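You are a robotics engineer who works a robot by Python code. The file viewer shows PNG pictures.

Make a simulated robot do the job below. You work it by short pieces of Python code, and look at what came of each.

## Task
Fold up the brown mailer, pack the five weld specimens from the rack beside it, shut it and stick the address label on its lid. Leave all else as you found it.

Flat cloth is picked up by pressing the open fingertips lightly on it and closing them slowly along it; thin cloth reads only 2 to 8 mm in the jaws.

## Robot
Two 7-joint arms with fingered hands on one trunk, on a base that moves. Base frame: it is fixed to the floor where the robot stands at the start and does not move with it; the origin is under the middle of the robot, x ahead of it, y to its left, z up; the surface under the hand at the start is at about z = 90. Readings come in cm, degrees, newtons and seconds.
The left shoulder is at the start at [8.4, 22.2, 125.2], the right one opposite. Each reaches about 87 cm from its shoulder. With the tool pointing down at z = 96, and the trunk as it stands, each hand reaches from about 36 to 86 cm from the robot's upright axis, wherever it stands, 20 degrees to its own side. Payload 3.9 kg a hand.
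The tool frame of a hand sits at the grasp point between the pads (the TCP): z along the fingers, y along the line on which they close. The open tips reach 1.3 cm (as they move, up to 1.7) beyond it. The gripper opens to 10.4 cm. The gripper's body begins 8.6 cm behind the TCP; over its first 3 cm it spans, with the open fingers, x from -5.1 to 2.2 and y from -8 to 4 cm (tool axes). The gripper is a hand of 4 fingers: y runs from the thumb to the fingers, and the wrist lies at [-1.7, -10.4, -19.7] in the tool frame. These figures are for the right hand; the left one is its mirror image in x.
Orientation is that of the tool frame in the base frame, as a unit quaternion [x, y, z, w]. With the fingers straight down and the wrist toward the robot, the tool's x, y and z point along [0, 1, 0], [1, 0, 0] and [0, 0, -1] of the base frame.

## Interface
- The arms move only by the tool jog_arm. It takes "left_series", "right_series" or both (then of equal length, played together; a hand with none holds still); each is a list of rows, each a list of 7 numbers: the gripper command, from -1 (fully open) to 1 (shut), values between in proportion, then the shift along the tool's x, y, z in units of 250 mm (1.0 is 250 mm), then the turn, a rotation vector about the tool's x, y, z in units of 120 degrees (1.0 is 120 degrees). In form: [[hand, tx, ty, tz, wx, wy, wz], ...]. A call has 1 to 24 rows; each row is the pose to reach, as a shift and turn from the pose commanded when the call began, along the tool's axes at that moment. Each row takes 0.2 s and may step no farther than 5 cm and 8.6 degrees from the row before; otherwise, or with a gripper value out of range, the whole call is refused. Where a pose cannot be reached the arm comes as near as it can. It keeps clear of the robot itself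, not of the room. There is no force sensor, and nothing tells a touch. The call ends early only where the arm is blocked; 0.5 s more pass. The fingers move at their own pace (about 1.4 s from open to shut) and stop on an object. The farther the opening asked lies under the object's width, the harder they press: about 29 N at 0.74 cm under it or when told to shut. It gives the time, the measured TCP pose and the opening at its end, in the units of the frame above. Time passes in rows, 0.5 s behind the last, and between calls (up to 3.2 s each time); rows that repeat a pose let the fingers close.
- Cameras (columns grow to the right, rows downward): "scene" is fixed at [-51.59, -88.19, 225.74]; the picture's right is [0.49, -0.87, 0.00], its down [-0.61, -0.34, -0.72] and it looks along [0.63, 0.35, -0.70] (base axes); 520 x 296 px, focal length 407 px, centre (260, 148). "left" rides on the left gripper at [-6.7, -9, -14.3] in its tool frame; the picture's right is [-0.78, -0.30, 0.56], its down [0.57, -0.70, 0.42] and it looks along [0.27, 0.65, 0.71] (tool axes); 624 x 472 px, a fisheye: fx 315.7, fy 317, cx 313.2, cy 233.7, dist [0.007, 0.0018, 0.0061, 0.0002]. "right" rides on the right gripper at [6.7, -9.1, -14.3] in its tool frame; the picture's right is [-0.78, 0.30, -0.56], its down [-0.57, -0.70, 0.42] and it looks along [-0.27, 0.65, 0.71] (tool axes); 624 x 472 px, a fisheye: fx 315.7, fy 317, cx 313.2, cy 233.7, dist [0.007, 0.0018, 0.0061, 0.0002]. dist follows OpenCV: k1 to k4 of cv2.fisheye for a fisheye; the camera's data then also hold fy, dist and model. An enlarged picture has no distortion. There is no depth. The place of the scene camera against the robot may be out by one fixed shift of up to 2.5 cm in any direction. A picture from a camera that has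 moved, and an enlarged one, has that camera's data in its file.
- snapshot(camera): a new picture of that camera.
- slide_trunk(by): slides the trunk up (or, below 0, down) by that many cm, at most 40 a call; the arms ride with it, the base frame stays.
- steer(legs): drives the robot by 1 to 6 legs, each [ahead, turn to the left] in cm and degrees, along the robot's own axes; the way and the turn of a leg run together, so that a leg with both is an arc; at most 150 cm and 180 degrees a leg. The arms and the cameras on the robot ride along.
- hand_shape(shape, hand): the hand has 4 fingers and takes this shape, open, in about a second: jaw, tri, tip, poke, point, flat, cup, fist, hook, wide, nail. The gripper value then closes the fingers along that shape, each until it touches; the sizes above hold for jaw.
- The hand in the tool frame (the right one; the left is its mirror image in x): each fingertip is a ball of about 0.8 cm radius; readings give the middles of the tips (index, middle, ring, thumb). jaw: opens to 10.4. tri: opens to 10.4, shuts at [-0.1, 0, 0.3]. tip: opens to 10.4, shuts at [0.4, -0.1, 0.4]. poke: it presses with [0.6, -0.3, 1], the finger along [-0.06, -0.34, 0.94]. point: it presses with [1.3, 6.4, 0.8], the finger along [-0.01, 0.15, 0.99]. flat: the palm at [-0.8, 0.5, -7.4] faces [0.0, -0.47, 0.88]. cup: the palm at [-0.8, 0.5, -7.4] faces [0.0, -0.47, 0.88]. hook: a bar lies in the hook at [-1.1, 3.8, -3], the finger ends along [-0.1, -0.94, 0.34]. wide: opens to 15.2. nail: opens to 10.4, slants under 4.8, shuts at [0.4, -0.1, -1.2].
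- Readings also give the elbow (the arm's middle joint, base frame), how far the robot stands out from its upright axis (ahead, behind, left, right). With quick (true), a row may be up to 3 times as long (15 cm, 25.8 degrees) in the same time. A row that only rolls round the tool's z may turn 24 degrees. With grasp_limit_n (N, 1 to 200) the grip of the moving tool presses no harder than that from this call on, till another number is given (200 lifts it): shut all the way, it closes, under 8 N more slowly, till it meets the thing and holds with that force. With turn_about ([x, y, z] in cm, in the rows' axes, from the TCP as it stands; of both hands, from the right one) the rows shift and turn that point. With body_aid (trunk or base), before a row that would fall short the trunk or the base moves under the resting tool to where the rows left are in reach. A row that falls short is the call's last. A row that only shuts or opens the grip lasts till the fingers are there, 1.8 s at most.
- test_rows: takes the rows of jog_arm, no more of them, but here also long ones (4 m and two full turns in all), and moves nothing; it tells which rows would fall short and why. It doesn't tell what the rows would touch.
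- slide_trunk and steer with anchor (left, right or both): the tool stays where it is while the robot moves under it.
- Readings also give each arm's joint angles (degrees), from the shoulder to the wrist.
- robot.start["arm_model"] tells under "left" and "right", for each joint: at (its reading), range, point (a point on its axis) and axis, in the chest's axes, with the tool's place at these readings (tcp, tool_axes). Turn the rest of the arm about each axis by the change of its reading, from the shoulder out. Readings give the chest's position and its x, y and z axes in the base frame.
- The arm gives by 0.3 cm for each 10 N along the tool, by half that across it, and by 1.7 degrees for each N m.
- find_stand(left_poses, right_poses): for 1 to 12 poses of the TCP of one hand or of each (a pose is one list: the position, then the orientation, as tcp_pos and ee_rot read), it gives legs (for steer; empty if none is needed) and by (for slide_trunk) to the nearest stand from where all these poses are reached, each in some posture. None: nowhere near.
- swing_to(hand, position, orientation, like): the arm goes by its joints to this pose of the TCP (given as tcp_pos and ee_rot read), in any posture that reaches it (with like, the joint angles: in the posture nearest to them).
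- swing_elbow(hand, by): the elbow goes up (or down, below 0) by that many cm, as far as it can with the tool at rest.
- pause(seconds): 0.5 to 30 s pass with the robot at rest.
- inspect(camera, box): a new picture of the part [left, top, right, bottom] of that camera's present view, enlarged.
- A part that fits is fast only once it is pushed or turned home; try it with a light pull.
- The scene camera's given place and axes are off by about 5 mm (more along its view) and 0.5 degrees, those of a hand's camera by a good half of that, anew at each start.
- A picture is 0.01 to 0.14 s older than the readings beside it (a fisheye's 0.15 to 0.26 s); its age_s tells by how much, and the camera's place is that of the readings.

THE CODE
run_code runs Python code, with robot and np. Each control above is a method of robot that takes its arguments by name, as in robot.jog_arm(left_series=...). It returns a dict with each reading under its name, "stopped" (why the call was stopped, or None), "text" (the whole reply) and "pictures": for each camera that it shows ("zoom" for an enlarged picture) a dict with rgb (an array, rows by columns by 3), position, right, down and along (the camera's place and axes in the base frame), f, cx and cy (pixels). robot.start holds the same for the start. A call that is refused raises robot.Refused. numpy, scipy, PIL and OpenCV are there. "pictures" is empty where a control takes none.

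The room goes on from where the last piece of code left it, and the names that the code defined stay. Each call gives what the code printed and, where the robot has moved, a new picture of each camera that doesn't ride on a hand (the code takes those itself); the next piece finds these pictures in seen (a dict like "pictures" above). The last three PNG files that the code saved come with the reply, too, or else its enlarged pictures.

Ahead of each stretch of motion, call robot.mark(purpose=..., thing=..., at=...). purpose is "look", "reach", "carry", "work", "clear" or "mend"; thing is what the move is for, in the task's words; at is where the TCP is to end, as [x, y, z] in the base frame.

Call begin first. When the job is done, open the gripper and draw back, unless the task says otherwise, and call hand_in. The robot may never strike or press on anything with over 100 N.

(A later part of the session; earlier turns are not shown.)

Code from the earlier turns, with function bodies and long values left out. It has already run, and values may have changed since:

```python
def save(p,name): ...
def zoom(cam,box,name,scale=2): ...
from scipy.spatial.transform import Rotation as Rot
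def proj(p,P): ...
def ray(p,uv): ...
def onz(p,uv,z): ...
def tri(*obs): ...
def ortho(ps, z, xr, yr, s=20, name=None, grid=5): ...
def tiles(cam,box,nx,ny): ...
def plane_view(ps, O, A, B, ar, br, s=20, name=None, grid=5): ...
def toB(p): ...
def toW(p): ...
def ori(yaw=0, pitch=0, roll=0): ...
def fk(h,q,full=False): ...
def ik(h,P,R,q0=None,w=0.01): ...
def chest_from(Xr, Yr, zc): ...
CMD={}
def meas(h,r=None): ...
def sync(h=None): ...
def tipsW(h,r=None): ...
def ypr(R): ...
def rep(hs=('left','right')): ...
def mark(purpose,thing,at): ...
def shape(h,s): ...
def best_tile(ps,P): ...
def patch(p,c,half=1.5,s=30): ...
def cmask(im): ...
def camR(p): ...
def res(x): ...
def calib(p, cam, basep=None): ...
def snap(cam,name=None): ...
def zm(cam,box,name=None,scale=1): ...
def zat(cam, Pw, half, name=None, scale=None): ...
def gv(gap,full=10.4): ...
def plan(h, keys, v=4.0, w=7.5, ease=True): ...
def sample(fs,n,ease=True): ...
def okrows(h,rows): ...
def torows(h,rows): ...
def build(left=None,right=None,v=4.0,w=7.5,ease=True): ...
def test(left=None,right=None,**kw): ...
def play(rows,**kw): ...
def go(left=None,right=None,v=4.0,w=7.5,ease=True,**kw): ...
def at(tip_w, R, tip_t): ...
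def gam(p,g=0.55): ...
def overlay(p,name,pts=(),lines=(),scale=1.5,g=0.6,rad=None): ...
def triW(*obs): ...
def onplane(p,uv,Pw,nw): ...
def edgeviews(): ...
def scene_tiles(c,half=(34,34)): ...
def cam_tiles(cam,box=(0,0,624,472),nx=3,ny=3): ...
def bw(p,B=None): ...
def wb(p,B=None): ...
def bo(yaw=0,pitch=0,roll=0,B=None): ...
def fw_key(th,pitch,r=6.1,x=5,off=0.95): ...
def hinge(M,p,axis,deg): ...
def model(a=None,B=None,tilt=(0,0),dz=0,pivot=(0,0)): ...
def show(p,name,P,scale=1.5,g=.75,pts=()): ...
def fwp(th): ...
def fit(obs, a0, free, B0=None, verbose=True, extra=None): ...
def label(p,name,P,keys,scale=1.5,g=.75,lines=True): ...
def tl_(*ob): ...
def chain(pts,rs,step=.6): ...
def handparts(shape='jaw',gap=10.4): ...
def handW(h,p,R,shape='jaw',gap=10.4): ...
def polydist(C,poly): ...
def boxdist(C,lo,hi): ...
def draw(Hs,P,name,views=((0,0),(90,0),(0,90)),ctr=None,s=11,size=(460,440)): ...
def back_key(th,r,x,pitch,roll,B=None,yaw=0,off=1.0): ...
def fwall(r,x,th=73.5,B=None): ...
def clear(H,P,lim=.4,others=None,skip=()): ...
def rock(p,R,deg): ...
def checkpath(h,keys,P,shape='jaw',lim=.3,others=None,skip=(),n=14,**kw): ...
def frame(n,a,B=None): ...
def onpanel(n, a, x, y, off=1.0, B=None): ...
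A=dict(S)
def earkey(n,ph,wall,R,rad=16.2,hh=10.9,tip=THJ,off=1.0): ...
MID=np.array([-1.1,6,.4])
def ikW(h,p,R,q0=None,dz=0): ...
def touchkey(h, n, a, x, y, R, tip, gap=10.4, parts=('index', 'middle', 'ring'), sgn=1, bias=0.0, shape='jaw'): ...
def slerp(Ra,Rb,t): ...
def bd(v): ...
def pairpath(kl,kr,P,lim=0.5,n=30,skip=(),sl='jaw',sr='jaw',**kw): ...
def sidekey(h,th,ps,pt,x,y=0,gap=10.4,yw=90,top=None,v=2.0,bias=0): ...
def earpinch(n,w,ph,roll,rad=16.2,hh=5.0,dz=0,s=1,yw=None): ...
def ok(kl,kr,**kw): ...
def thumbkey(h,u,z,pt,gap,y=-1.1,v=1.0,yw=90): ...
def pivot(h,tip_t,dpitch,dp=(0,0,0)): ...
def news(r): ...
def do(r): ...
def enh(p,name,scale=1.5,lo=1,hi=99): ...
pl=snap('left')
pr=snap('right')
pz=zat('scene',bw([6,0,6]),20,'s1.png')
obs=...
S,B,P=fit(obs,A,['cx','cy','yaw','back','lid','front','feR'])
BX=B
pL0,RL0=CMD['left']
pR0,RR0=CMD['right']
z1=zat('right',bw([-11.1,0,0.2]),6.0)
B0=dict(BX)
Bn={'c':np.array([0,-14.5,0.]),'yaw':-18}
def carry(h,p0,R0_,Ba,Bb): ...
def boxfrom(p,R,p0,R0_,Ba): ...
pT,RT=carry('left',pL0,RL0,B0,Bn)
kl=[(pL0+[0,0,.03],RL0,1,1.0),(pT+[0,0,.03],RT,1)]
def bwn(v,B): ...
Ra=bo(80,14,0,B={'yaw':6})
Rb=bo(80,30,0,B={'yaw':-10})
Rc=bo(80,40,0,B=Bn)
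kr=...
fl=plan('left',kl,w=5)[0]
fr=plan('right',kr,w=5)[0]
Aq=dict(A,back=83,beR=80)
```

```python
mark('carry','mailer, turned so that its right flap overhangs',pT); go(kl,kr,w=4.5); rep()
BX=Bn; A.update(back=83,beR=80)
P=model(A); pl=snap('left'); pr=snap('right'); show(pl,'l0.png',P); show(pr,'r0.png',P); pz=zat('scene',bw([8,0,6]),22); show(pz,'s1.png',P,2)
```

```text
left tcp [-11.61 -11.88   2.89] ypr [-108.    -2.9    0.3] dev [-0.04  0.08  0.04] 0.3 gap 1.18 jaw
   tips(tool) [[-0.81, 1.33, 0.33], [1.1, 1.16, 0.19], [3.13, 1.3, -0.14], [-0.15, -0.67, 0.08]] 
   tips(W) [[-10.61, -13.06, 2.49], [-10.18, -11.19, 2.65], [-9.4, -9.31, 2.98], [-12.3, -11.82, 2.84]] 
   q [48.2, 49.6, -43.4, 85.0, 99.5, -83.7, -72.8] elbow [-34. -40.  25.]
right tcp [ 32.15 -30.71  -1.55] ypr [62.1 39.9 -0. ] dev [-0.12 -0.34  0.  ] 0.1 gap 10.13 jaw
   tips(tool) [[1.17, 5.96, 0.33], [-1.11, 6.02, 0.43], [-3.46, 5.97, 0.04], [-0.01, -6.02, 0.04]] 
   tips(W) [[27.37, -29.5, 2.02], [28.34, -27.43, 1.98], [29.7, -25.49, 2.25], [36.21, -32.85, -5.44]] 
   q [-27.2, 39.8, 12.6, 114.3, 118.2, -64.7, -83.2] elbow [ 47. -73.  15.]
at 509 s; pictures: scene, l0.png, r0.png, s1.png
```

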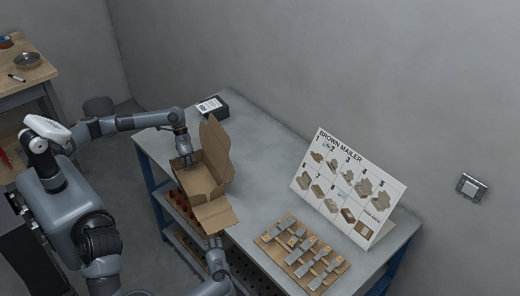

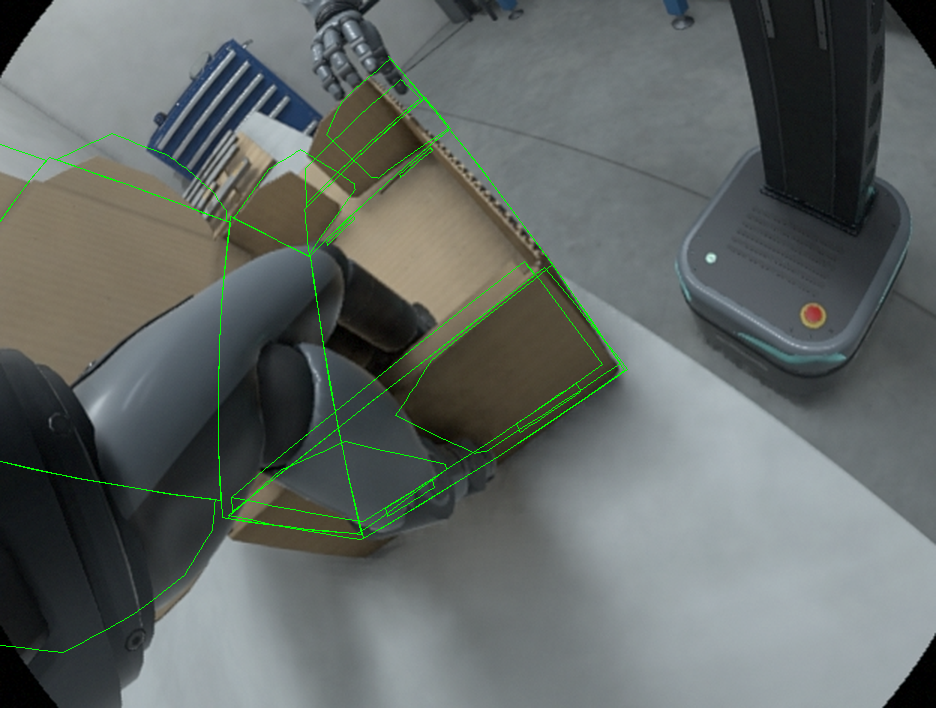

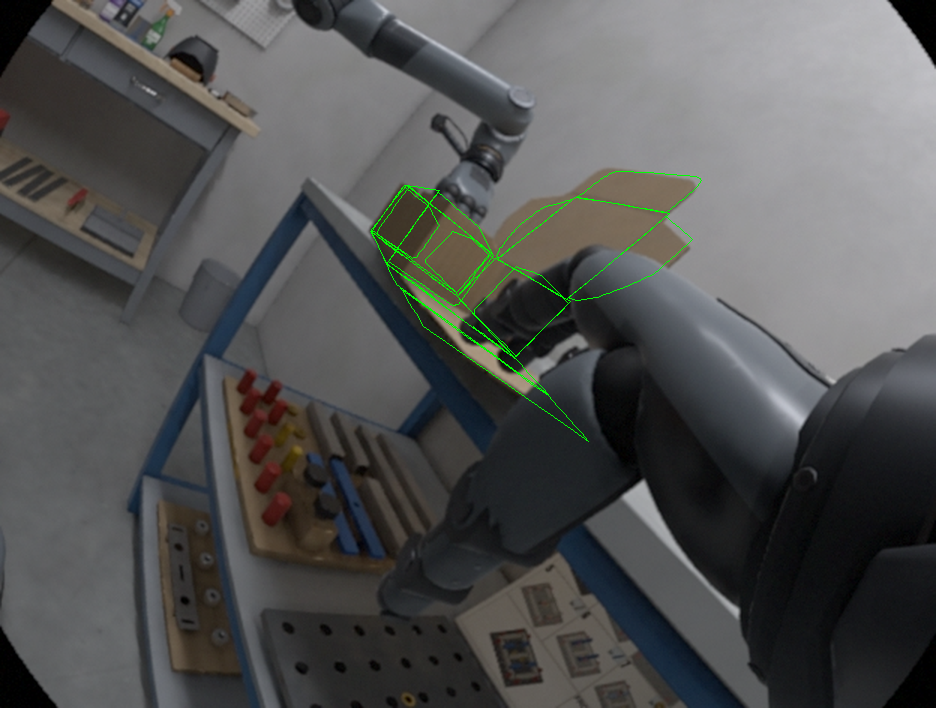

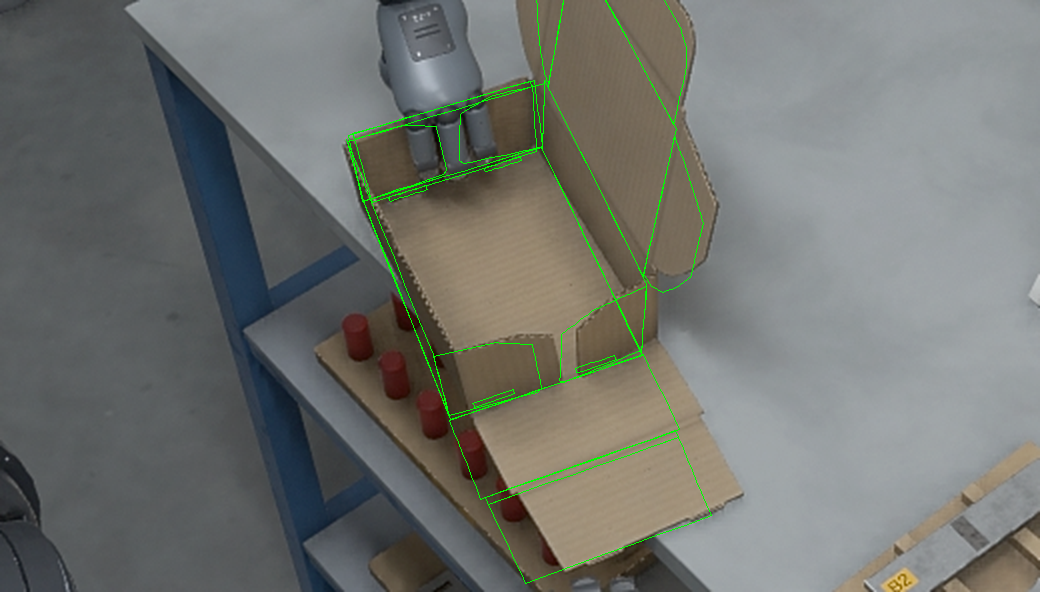

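```python
obs=[(pl,1.5,'sideL',0,(622,374)),(pl,1.5,'sideL',3,(368,557)),(pl,1.5,'front',2,(369,77)),(pl,1.5,'feR',3,(308,152)),(pl,1.5,'dustR',5,(95,157)),(pl,1.5,'beR',3,(291,171)),(pl,1.5,'beR',2,(341,207)),
(pr,1.5,'front',3,(404,186)),(pr,1.5,'dustR',5,(688,246)),
(pz,2,'front',3,(345,146)),(pz,2,'inR',1,(565,570)),(pz,2,'inR',2,(743,494)),(pz,2,'front',1,(472,415)),(pz,2,'front',2,(454,348)),(pz,2,'sideR',2,(703,411)),(pz,2,'sideR',3,(659,341)),(pz,2,'feR',3,(553,337)),(pz,2,'beR',3,(577,330)),(pz,2,'dustR',4,(705,262)),(pz,2,'dustR',5,(718,205))]
S,B,P=fit(obs,A,['cx','cy','yaw','back','lid','front','feR','beR']); BX=B; A.update({k:S[k] for k in('back','lid','front','feR','beR')})
show(pz,'s1.png',P,2)
print('table edge y at x=12,24,27.4:',[round(float(wb([ (bw([x,0,0])[0]+( -20.1-bw([x,0,0])[1])*np.tan(np.radians(-BX['yaw']))),-20.1,0])[1]),1) for x in (12,24,27.4)])
```

```text
{'cx': -0.09, 'cy': -13.56, 'yaw': -13.9, 'back': 87.27, 'lid': -10.78, 'front': 86.98, 'feR': 80.68, 'beR': 79.43} res [0.32 0.14 0.33 0.15 0.31 0.26 0.33 0.16 0.52 0.37 0.04 0.11 0.29 0.14
 0.1  0.2  0.11 0.13 0.19 0.03]
table edge y at x=12,24,27.4: [-3.8, -0.8, 0.0]
at 509 s; pictures: s1.png
```

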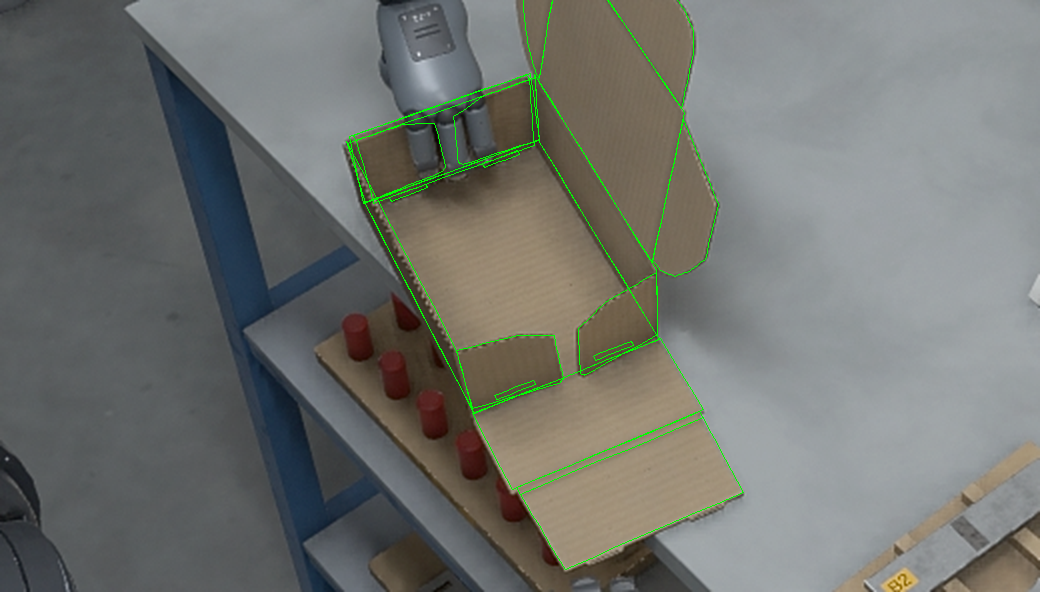

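```python
BX={'c':BX['c']+[0,-1.6,0],'yaw':BX['yaw']}
kl=[(CMD['left'][0]+[0,-1.6,0],CMD['left'][1],1,.8),(CMD['left'][0]+[0,-1.6,-.6],CMD['left'][1],1,.4)]
HO=handW('left',kl[0][0],kl[0][1],'jaw',1)
G=5.0; M5=handparts('jaw',G)['middle'][0][-1]; R0s=bo(80,60,0)
out=[(at(bw([31.5,-3.6,-1.2]),bo(80,50,0),M5),bo(80,50,0),gv(G)),(at(bw([29.2,-3.8,-4.6]),R0s,M5),R0s,gv(G)),(at(bw([23.9,-3.9,-5.2]),R0s,M5),R0s,gv(G))]
pairpath(None,out,model(A),lim=1.2,n=14)
up=[]
for th,yw,pt,y,x in [(3,80,60,-3.9,23.6),(15,80,60,-3.4,23.5),(30,82,59,-2.5,23.8),(45,84,57,-1.6,24.4),(60,86,54,-.9,25.1),(75,88,51,-.4,25.6),(89,90,48,0,25.9)]:
    R=bo(yw,pt,0); a=dict(A,sideR=th); p=touchkey('right','inR',a,x,y,R,M5,G); up.append((p,R,gv(G),2.2)); H=handW('right',p,R,'jaw',G)
    q,e,m=ikW('right',p,R); print(th,np.round(wb(H['middle'][0][-1]),1),np.round(wb(H['thumb'][0][-1]),1),np.round(q),round(m),clear(H,model(a),1.2,HO))
A.update(feR=90,beR=90)
ro=[sidekey('right',92,15,46,25.9,gap=G),sidekey('right',92,30,43,25.7,gap=G),sidekey('right',92,45,39,25.2,gap=G),sidekey('right',92,60,35,24.7,gap=G),sidekey('right',91,75,30,24.4,gap=G),sidekey('right',89,87,25,24.3,gap=G)]
draw([HO,handW('right',*up[0][:2],'jaw',G)],model(A),'d.png',views=((-14,0),(76,0),(-14,90)),ctr=bw([22,0,3]),s=8)
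```

```text
t=0.92 L [-11.9   0.3   2.9]  | R [27.9 -5.3 -7.8] middle-inR 1.2
  t=1.00 L [-11.9   0.3   2.9]  | R [25.7 -5.3 -7.9] middle-inR 0.6; ring-inR 1.1
3 [23.8 -3.9 -3.8] [27.1 -5.6 -9.5] [-12.  17.  10.  91. 117. -80. -98.] 35 index-inR 0.8; middle-inR 0.0; ring-inR 0.6
15 [24.1 -3.4 -0.5] [27.3 -5.1 -6.1] [-13.  17.  11.  98. 117. -79. -93.] 36 index-inR 0.9; middle-inR 0.0; ring-inR 0.6
30 [23.6 -2.5  3.7] [27.  -4.1 -1.9] [-12.  19.  12. 104. 116. -78. -85.] 37 index-inR 0.8; middle-inR 0.0; ring-inR 0.8
45 [21.9 -1.6  7.8] [25.6 -3.1  2.4] [-10.  21.  11. 110. 114. -75. -77.] 34 index-inR 0.7; middle-inR 0.0; ring-inR 0.6
60 [19.5 -0.9 11. ] [23.5 -2.3  5.8] [ -6.  24.   9. 114. 111. -72. -69.] 30 index-inR 0.2; middle-inR 0.0; ring-inR 0.6
75 [16.3 -0.4 13.2] [20.6 -1.7  8.2] [ -1.  27.   4. 117. 107. -69. -63.] 27 index-inR 0.0; middle-inR 0.0; ring-inR 0.3
89 [13.  -0.  14.2] [17.6 -1.1  9.4] [  4.  29.  -1. 117. 103. -66. -58.] 27 index-inR 0.1; middle-inR 0.0; ring-inR 0.3
(92, 15) mid [10.7  0.  14.2] thumb [15.4 -1.1  9.6] 
(92, 30) mid [ 9.2 -0.  13.6] thumb [14.2 -1.1  9.2] 
(92, 45) mid [ 8.2  0.  12.5] thumb [13.5 -1.1  8.5] 
(92, 60) mid [ 7.6  0.  11.3] thumb [13.2 -1.1  7.6] thumb-sideR 0.7; thumb-topR 0.7
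(91, 75) mid [ 7.4 -0.  10.2] thumb [13.2 -1.1  7.1] thumb-feR 0.8; thumb-sideR 0.6; thumb-topR 0.8
(89, 87) mid [7.4 0.  9.5] thumb [13.5 -1.1  6.8] thumb-sideR 0.7; thumb-topR 0.9
at 509 s; pictures: d.png
```

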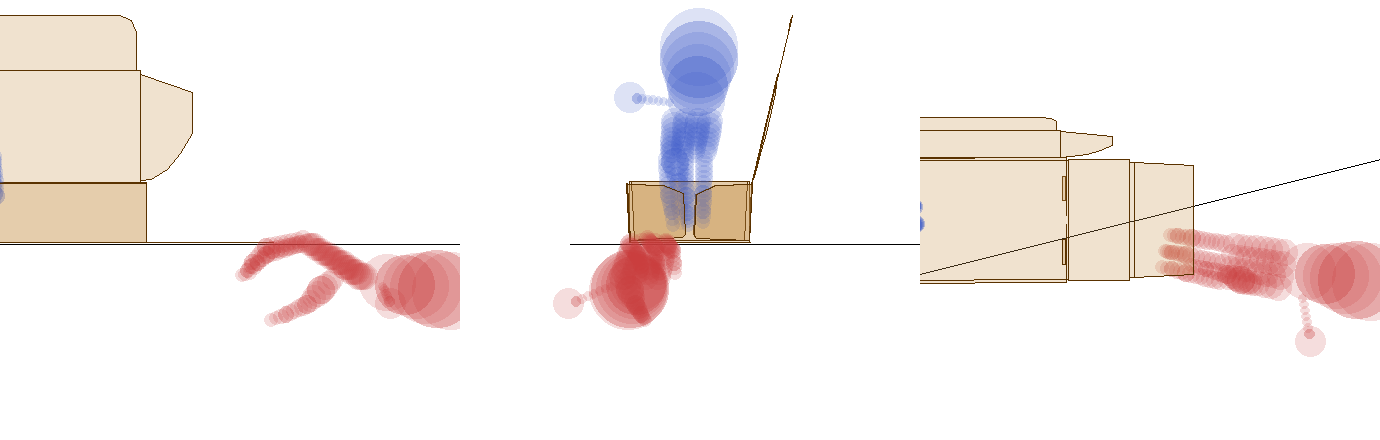

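```python
ok(kl,out+up+ro)
mark('reach','right side flap of the mailer',out[-1][0]); go(kl,out,v=2.5,grasp_limit_n=200); rep()
P=model(dict(A,feR=80,beR=80)); pl=snap('left'); show(pl,'l0.png',P); pz=zat('scene',bw([12,0,4]),20); show(pz,'s1.png',P,2)
```

```text
left tcp [-11.54 -13.48   2.8 ] ypr [-107.9   -2.8    0.5] dev [0.03 0.09 0.55] 0.6 gap 1.17 jaw
   tips(tool) [[-0.81, 1.33, 0.33], [1.1, 1.16, 0.19], [3.05, 1.16, -0.15], [-0.02, -0.65, 0.16]] 
   tips(W) [[-10.54, -14.65, 2.4], [-10.11, -12.78, 2.56], [-9.5, -10.93, 2.92], [-12.18, -13.29, 2.67]] 
   q [45.8, 51.7, -42.6, 89.8, 99.5, -82.6, -71.1] elbow [-35. -41.  25.]
right tcp [ 23.5  -26.69  -7.84] ypr [66.2 59.8 -0.2] dev [-0.06 -0.19  0.02] 0.3 gap 4.93 jaw
   tips(tool) [[0.94, 3.31, 0.41], [-1.11, 3.31, 0.36], [-3.17, 3.27, 0.15], [0.02, -3.4, 0.24]] 
   tips(W) [[21.27, -26.73, -5.19], [22.14, -24.88, -5.16], [23.16, -23.07, -5.08], [24.87, -27.31, -10.9]] 
   q [-11.2, 23.1, 4.0, 87.6, 124.2, -76.2, -103.5] elbow [ 40. -66.   8.]
at 511 s; pictures: scene, l0.png, s1.png
```

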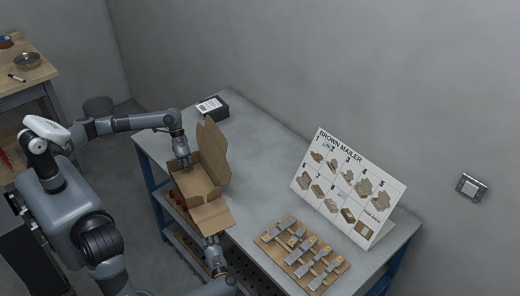

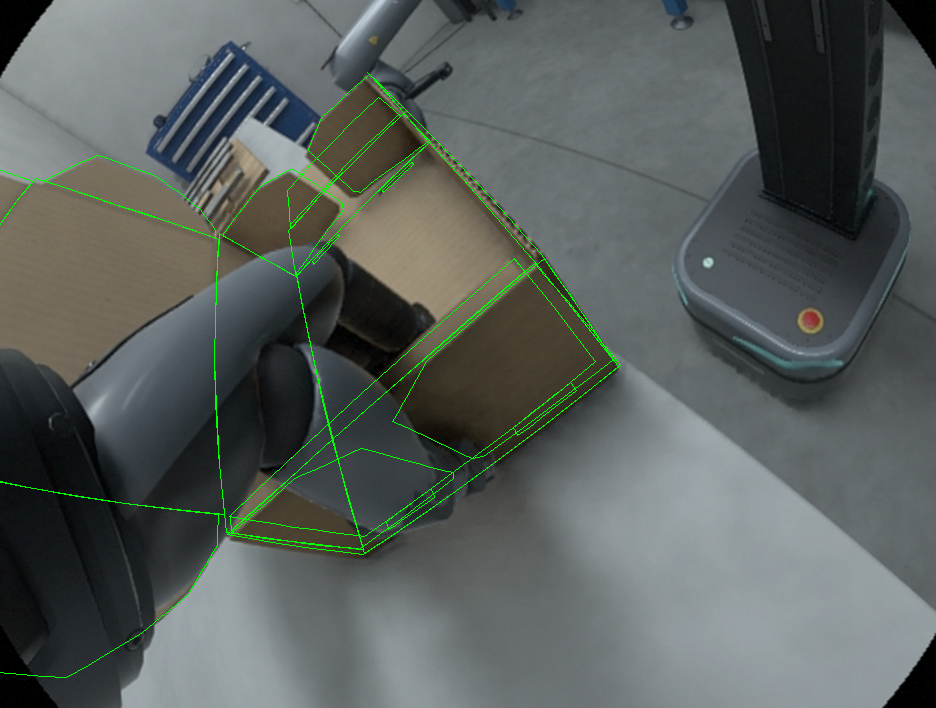

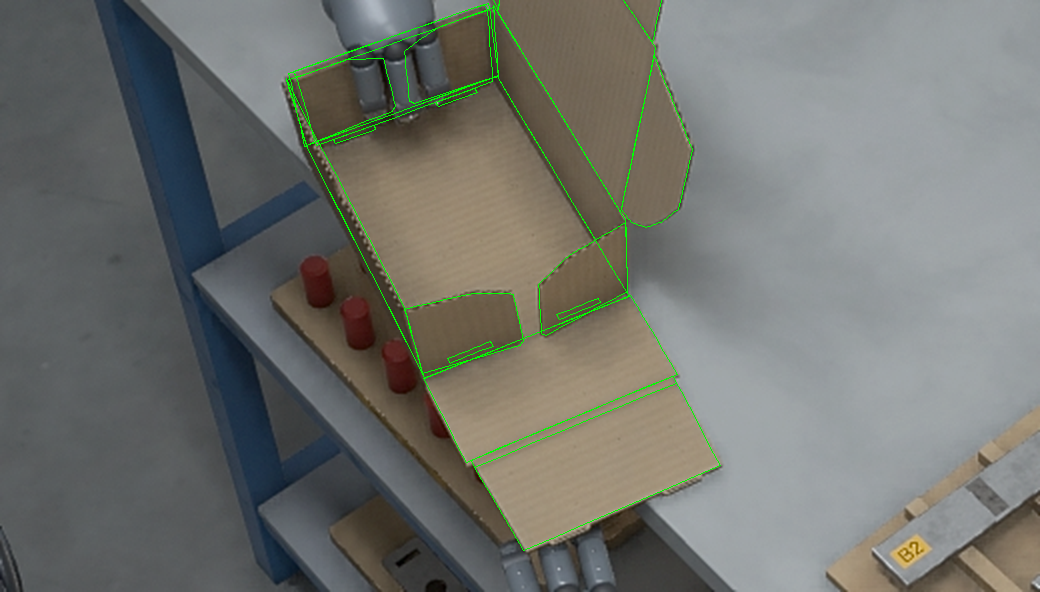

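```python
RLh=bo(-93,0,0)
kl=[(bw([-11.4,0.2,2.9]),RLh,gv(5)),(bw([-10.4,0,2.6]),RLh,-1),(bw([-10.3,0,1.6]),RLh,-1,.8),(bw([-10.3,0,0.65]),RLh,-1,.6)]
pairpath(kl,None,model(A),lim=.5,n=12,skip=('feL','beL'))
mark('work','mailer floor (hold it down)',kl[-1][0]); go(kl,None); rep(['left'])
pz=zat('scene',bw([-9,0,3]),9); enh(pz,'s1.png',2); pl=snap('left'); show(pl,'l0.png',P)
```

```text
t=0.00 L [-11.5  -1.2   2.3] index-sideL 0.1; index-inL -0.5; middle-sideL 0.3; middle-inL -0.4; ring-sideL 0.4; ring-inL -0.2; thumb-sideL -0.3; thumb-inL 0.3 | R [25.7 -5.3 -7.9] 
  t=0.09 L [-11.6  -0.7   2.5] index-inL 0.1; middle-inL 0.3; ring-inL 0.4; thumb-sideL 0.4 | R [25.7 -5.3 -7.9] 
  t=0.82 L [-10.3  -0.    1.7] index-base 0.3; middle-base 0.2 | R [25.7 -5.3 -7.9] 
  t=0.91 L [-10.3   0.    1.1] index-base -0.2; index-table 0.0; middle-base -0.3; middle-table -0.1; ring-base 0.1; ring-table 0.3; thumb-table 0.2 | R [25.7 -5.3 -7.9] 
  t=1.00 L [-10.3   0.    0.7] index-base -0.7; index-table -0.4; middle-base -0.8; middle-table -0.5; ring-base -0.4; ring-table -0.1; thumb-table -0.2 | R [25.7 -5.3 -7.9] 
left tcp [-10.22 -12.58   1.19] ypr [-106.9    1.2    0.6] dev [-0.14  0.11  0.54] 1.4 gap 10.27 jaw
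   tips(tool) [[-1.22, 5.48, 0.38], [1.01, 6.53, 0.25], [3.5, 5.97, 0.07], [-0.05, -6.04, 0.13]] 
   tips(W) [[-5.33, -15.34, 0.91], [-3.68, -13.51, 1.09], [-3.49, -10.97, 1.29], [-16.01, -10.86, 0.93]] 
   q [45.6, 47.8, -42.0, 84.1, 100.6, -81.5, -73.9] elbow [-33. -41.  23.]
at 514 s; pictures: scene, s1.png, l0.png
```

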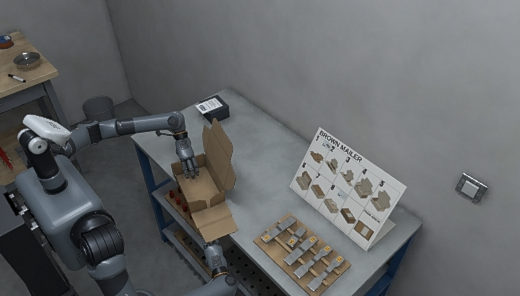

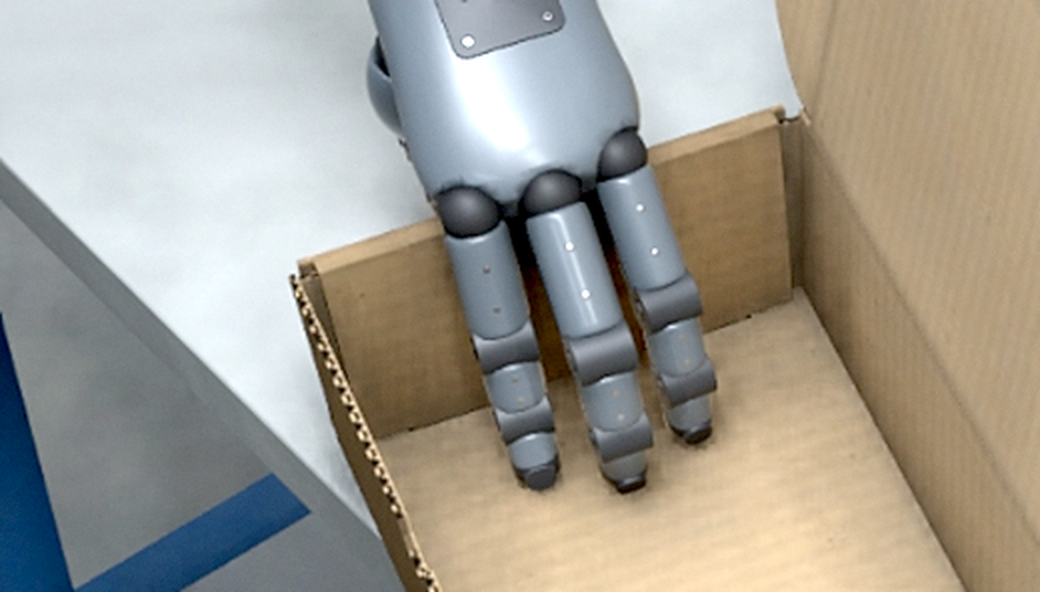

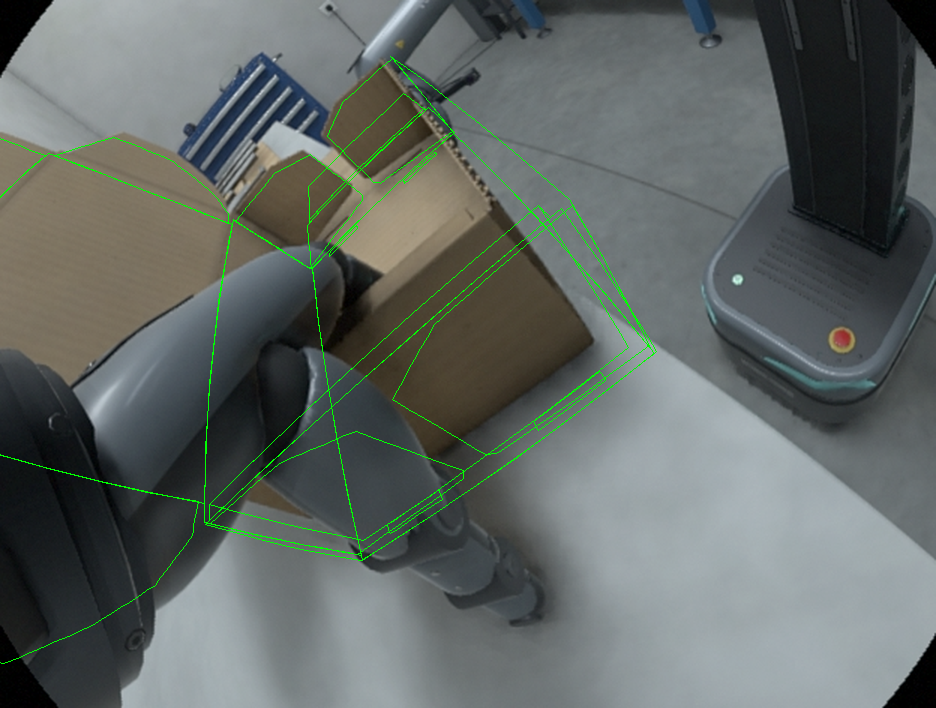

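```python
pz=zat('scene',bw([9,0,4]),22,'s1.png'); pl=snap('left'); overlay(pl,'l0.png',(),[],1.5,.75); rep(['right'])
```

```text
right tcp [ 23.37 -26.62  -8.03] ypr [66.2 59.8 -0.2] dev [-0.19 -0.12 -0.17] 0.3 gap 4.93 jaw
   tips(tool) [[0.94, 3.31, 0.41], [-1.11, 3.31, 0.36], [-3.17, 3.27, 0.15], [0.02, -3.4, 0.24]] 
   tips(W) [[21.14, -26.66, -5.38], [22.01, -24.8, -5.35], [23.03, -23.0, -5.27], [24.74, -27.24, -11.09]] 
   q [-11.2, 23.1, 4.0, 87.6, 124.2, -76.2, -103.5] elbow [ 40. -65.   8.]
at 514 s; pictures: s1.png, l0.png
```

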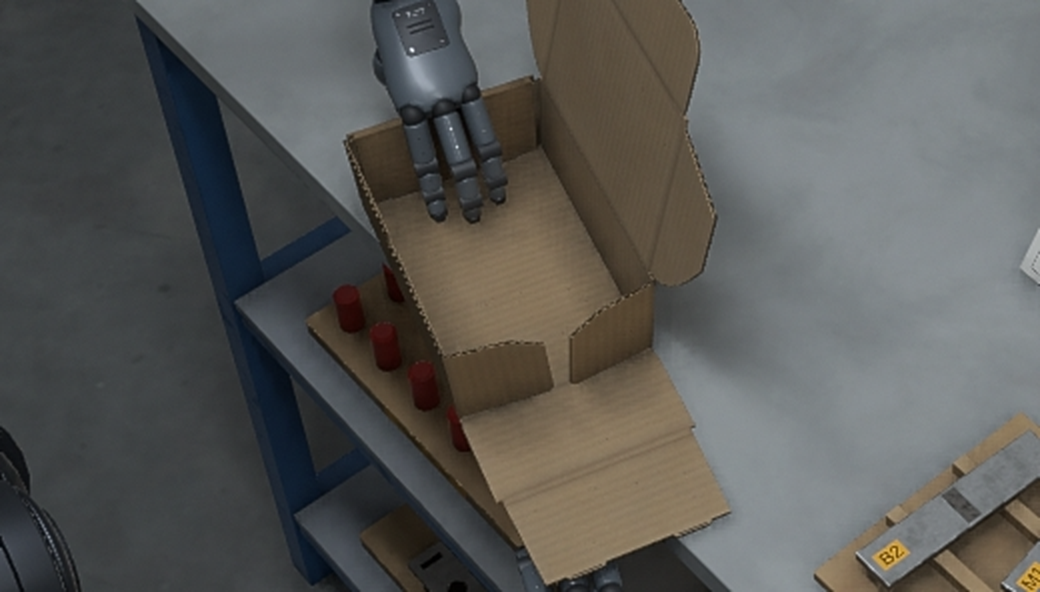

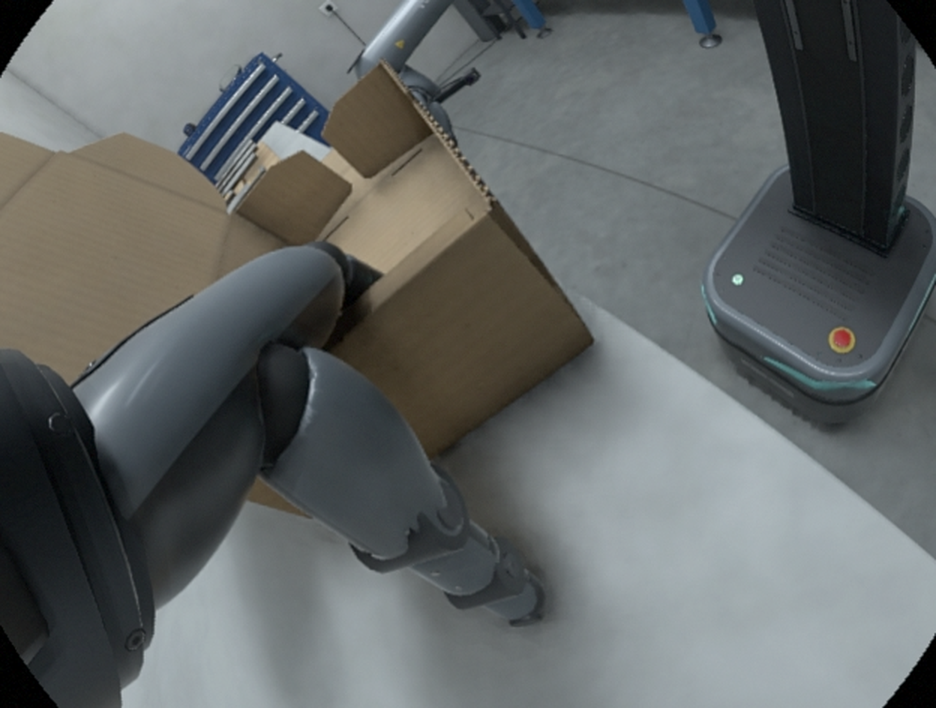

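```python
obs=[(pl,1.5,'sideL',0,(593,342)),(pl,1.5,'front',2,(382,62)),(pl,1.5,'feR',3,(323,133)),(pl,1.5,'dustR',5,(123,133)),(pl,1.5,'beR',3,(303,151)),(pl,1.5,'beR',2,(349,183)),(pl,1.5,'front',3,(491,200)),
(pz,2,'front',3,(346,143)),(pz,2,'inR',1,(545,584)),(pz,2,'inR',2,(730,511)),(pz,2,'front',1,(463,418)),(pz,2,'front',2,(444,357)),(pz,2,'sideR',2,(694,427)),(pz,2,'sideR',3,(652,349)),(pz,2,'feR',3,(545,344)),(pz,2,'beR',3,(571,338)),(pz,2,'dustR',4,(704,270)),(pz,2,'dustR',5,(716,215)),(pz,2,'sideL',2,(532,76))]
S,B,P=fit(obs,dict(A,feR=80,beR=80),['cx','cy','yaw','back','lid','front','feR','beR','sideR']); BX=B; A.update({k:S[k] for k in('back','lid','front')})
print([np.round(wb(t),1) for t in tipsW('left')],[np.round(wb(t),1) for t in tipsW('right')])
HO=handW('left',*meas('left'),'jaw',10.4)
up=[]
for th,yw,pt,y,x in [(5,80,60,-4.0,22.6),(16,80,60,-3.4,23.2),(30,82,59,-2.5,23.8),(45,84,57,-1.6,24.4),(60,86,54,-.9,25.1),(75,88,51,-.4,25.6),(89,90,48,0,25.9)]:
    R=bo(yw,pt,0); a=dict(A,sideR=th); p=touchkey('right','inR',a,x,y,R,M5,G); up.append((p,R,gv(G),2.2)); H=handW('right',p,R,'jaw',G)
    print(th,np.round(wb(H['middle'][0][-1]),1),clear(H,model(a),1.2,HO,skip=('inR',)))
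ro=[sidekey('right',92,15,46,25.9,gap=G),sidekey('right',92,30,43,25.7,gap=G),sidekey('right',92,45,39,25.3,gap=G),sidekey('right',92,60,35,24.9,gap=G),sidekey('right',91,75,30,24.6,gap=G),sidekey('right',88,87,25,24.3,gap=G)]
```

```text
{'cx': 2.7, 'cy': -15.12, 'yaw': -16.22, 'back': 85.47, 'lid': -10.56, 'front': 88.24, 'feR': 81.77, 'beR': 77.85, 'sideR': -0.77} res [0.53 0.48 0.09 0.1  0.47 0.37 0.17 0.47 0.1  0.04 0.17 0.29 0.24 0.2
 0.1  0.19 0.08 0.19 0.29]
[array([-7.7, -2.5,  0.9]), array([-6.6, -0.2,  1.1]), array([-7.1,  2.3,  1.3]), array([-19.2,  -1.1,   0.9])] [array([20.9, -5.9, -5.4]), array([21.2, -3.9, -5.3]), array([21.7, -1.9, -5.3]), array([ 24.5,  -5.5, -11.1])]
5 [23.  -4.  -3.5] 
16 [23.8 -3.4 -0.3] 
30 [23.6 -2.5  3.7] 
45 [21.9 -1.6  7.8] 
60 [19.5 -0.9 11. ] 
75 [16.3 -0.4 13.2] 
89 [13.   0.  14.2] 
(92, 15) mid [10.7 -0.  14.2] thumb [15.4 -1.1  9.6] 
(92, 30) mid [ 9.2 -0.  13.6] thumb [14.2 -1.1  9.2] 
(92, 45) mid [ 8.1 -0.  12.6] thumb [13.4 -1.1  8.5] 
(92, 60) mid [ 7.4 -0.  11.4] thumb [13.  -1.1  7.7] thumb-feR 1.0; thumb-sideR 0.5; thumb-topR 0.5
(91, 75) mid [ 7.2  0.  10.3] thumb [13.  -1.1  7.1] thumb-feR 0.7; thumb-sideR 0.4; thumb-topR 0.6
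(88, 87) mid [7.6 0.  9.5] thumb [13.7 -1.1  6.9] thumb-sideR 0.7; thumb-topR 0.9
at 514 s; pictures: none, as the robot has not moved
```

```python
ok(None,up+ro); mark('work','right side wall of the mailer',up[-1][0]); go(None,up[:5]); rep()
P=model(dict(A,sideR=60)); pl=snap('left'); show(pl,'l0.png',P); pz=zat('scene',bw([9,0,6]),19); show(pz,'s1.png',P,2)
```

```text
left tcp [ -9.95 -12.6    1.4 ] ypr [-106.9    1.4    0.8] dev [0.13 0.08 0.75] 1.6 gap 10.25 jaw
   tips(tool) [[-1.17, 5.89, 0.27], [1.07, 5.5, 0.45], [3.5, 5.97, 0.07], [-0.05, -6.04, 0.13]] 
   tips(W) [[-4.65, -15.43, 1.26], [-4.37, -13.18, 1.1], [-3.22, -10.99, 1.53], [-15.74, -10.89, 1.12]] 
   q [45.6, 47.7, -41.9, 84.2, 100.8, -81.4, -74.0] elbow [-33. -40.  23.]
right tcp [ 22.89 -23.45   8.54] ypr [69.9 53.9 -0.2] dev [-0.04 -0.2  -0.07] 0.2 gap 5.0 jaw
   tips(tool) [[0.94, 3.31, 0.41], [-1.11, 3.31, 0.36], [-3.17, 3.27, 0.15], [0.02, -3.4, 0.24]] 
   tips(W) [[20.42, -23.55, 10.97], [21.17, -21.64, 11.0], [22.07, -19.77, 11.1], [24.59, -24.09, 5.65]] 
   q [-10.1, 36.9, 6.4, 114.8, 122.8, -63.3, -75.0] elbow [ 46. -65.  11.]
at 517 s; pictures: scene, l0.png, s1.png
```

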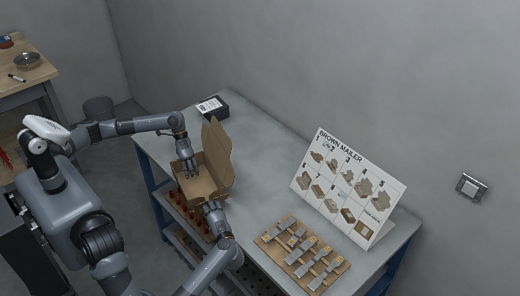

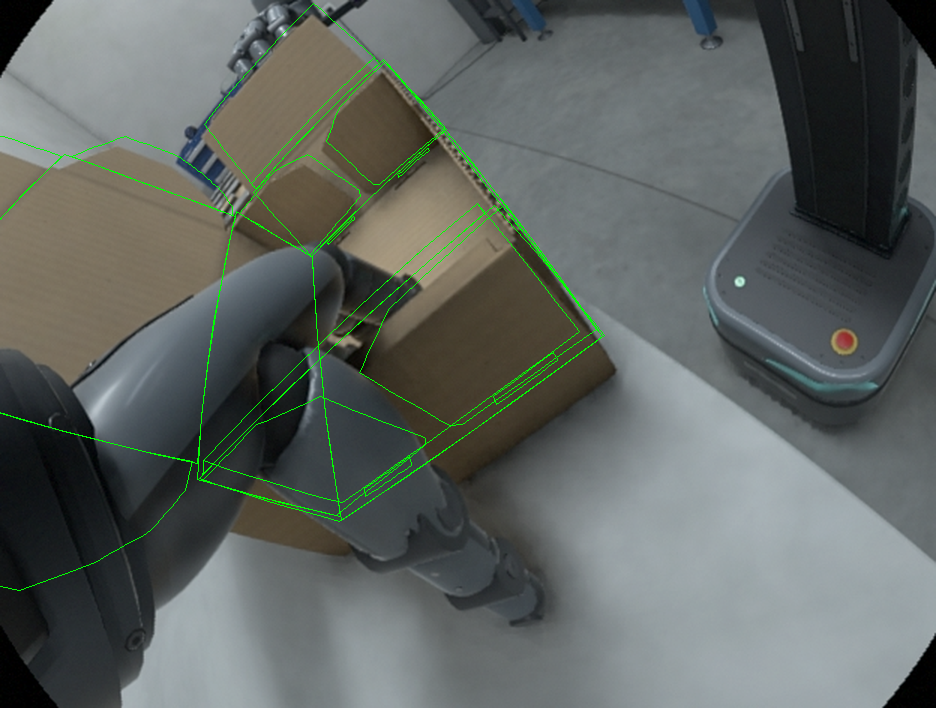

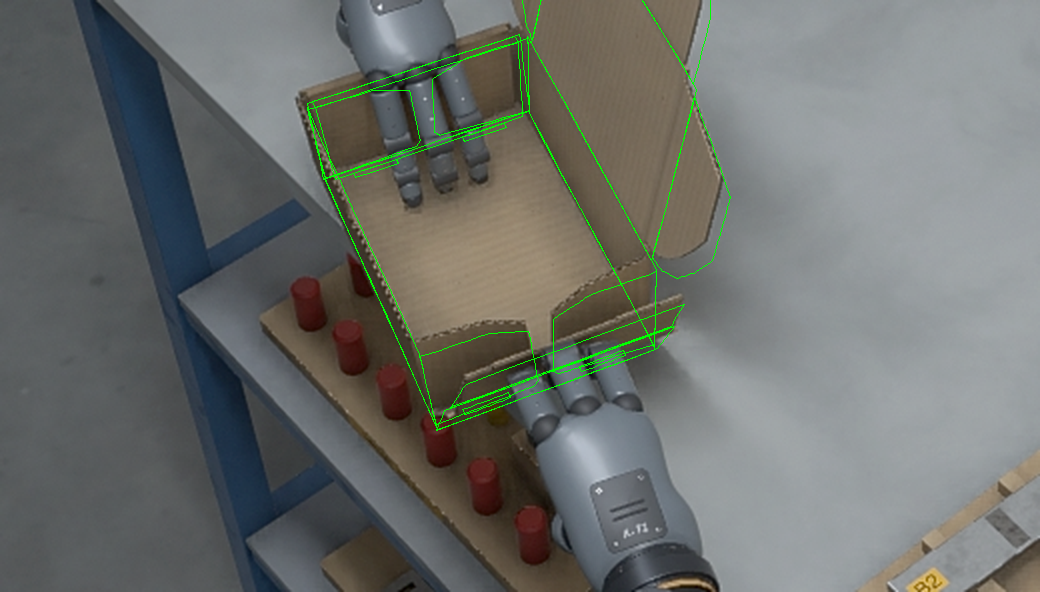

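```python
pz=zat('scene',bw([9,0,6]),19,'s1.png'); pl=snap('left'); overlay(pl,'l0.png',(),[],1.5,.75); pr=snap('right'); overlay(pr,'r0.png',(),[],1.5,.75)
```

```text
at 517 s; pictures: s1.png, l0.png, r0.png
```

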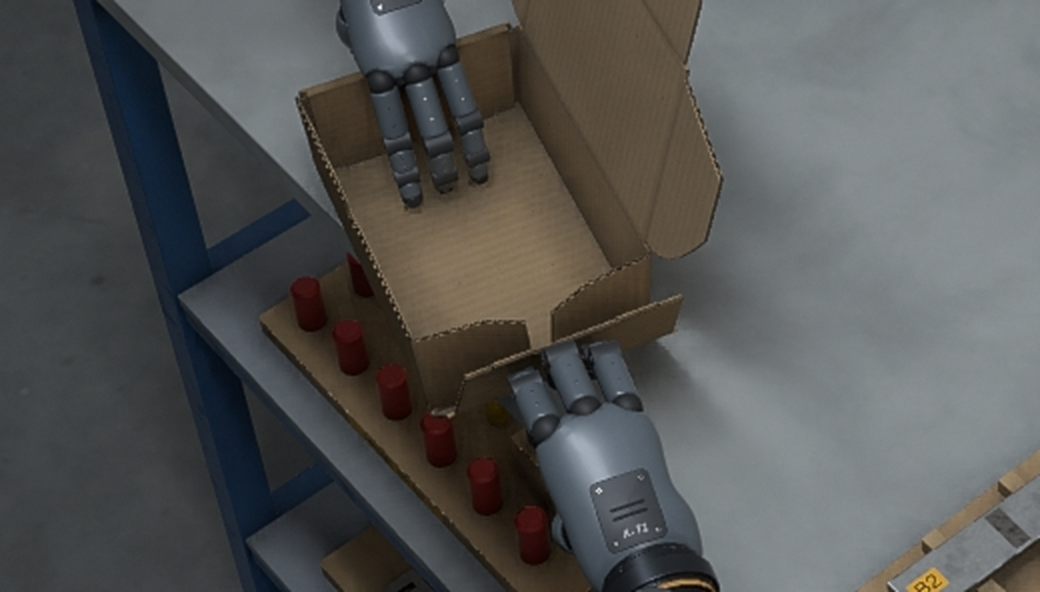

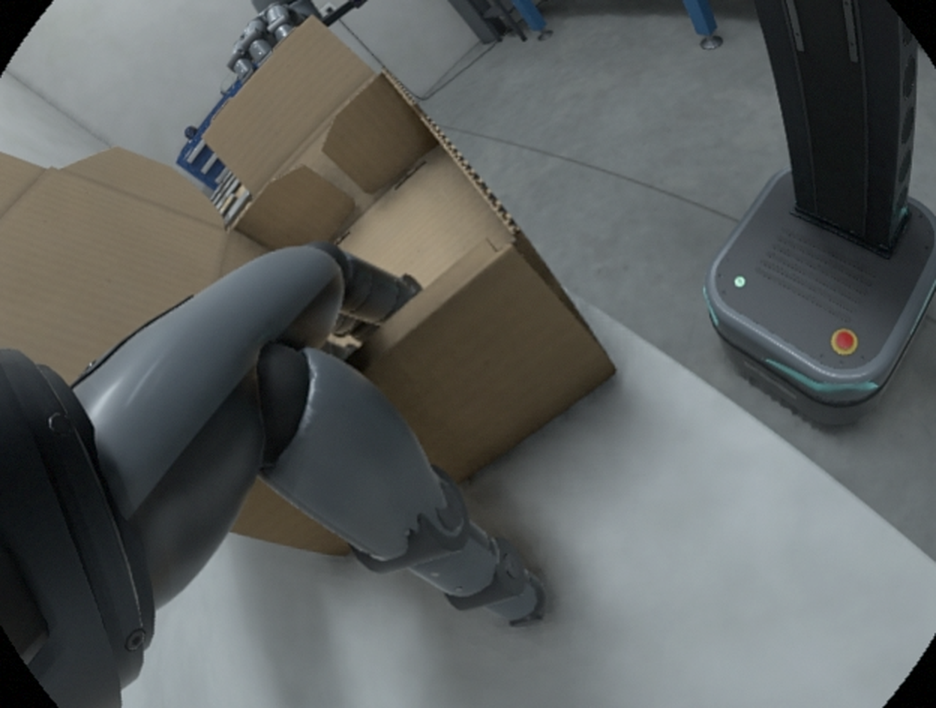

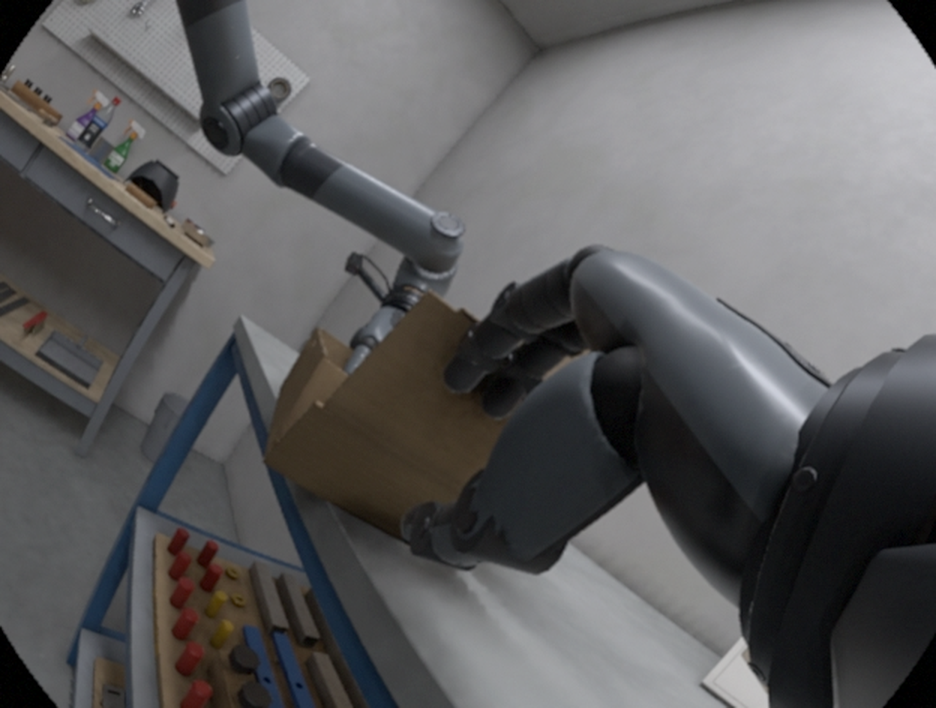

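```python
obs=[(pl,1.5,'sideL',0,(616,372)),(pl,1.5,'sideL',3,(352,556)),(pl,1.5,'front',3,(514,232)),(pl,1.5,'front',2,(385,73)),(pl,1.5,'feR',3,(322,149)),(pl,1.5,'beR',3,(303,165)),(pl,1.5,'inR',1,(312,16)),(pl,1.5,'inR',2,(201,138)),(pl,1.5,'dustR',5,(118,147)),
(pr,1.5,'inR',1,(429,291)),(pr,1.5,'sideR',1,(316,402)),(pr,1.5,'sideR',0,(266,460)),(pr,1.5,'front',3,(318,327)),
(pz,2,'front',3,(299,100)),(pz,2,'front',2,(416,339)),(pz,2,'inR',1,(465,377)),(pz,2,'inR',2,(682,296)),(pz,2,'feR',3,(526,321)),(pz,2,'beR',3,(552,310)),(pz,2,'dustR',4,(706,243)),(pz,2,'dustR',5,(722,177)),(pz,2,'sideL',2,(510,24))]
S,B,P=fit(obs,dict(A,feR=85,beR=85,sideR=58,topR=3,inR=3),['cx','cy','yaw','back','lid','front','feR','beR','sideR','inR','ty','dz'])
show(pl,'l0.png',P); show(pr,'r0.png',P)
```

```text
{'cx': 1.29, 'cy': -14.44, 'yaw': -15.29, 'back': 85.79, 'lid': -9.59, 'front': 87.23, 'feR': 84.88, 'beR': 84.81, 'sideR': 50.35, 'inR': 12.51, 'ty': -0.09, 'dz': -0.19} res [0.36 0.23 0.25 0.35 0.17 0.21 0.2  0.17 0.05 0.04 0.03 0.35 0.43 0.25
 0.07 0.35 0.27 0.17 0.2  0.17 0.06 0.25]
at 517 s; pictures: l0.png, r0.png
```

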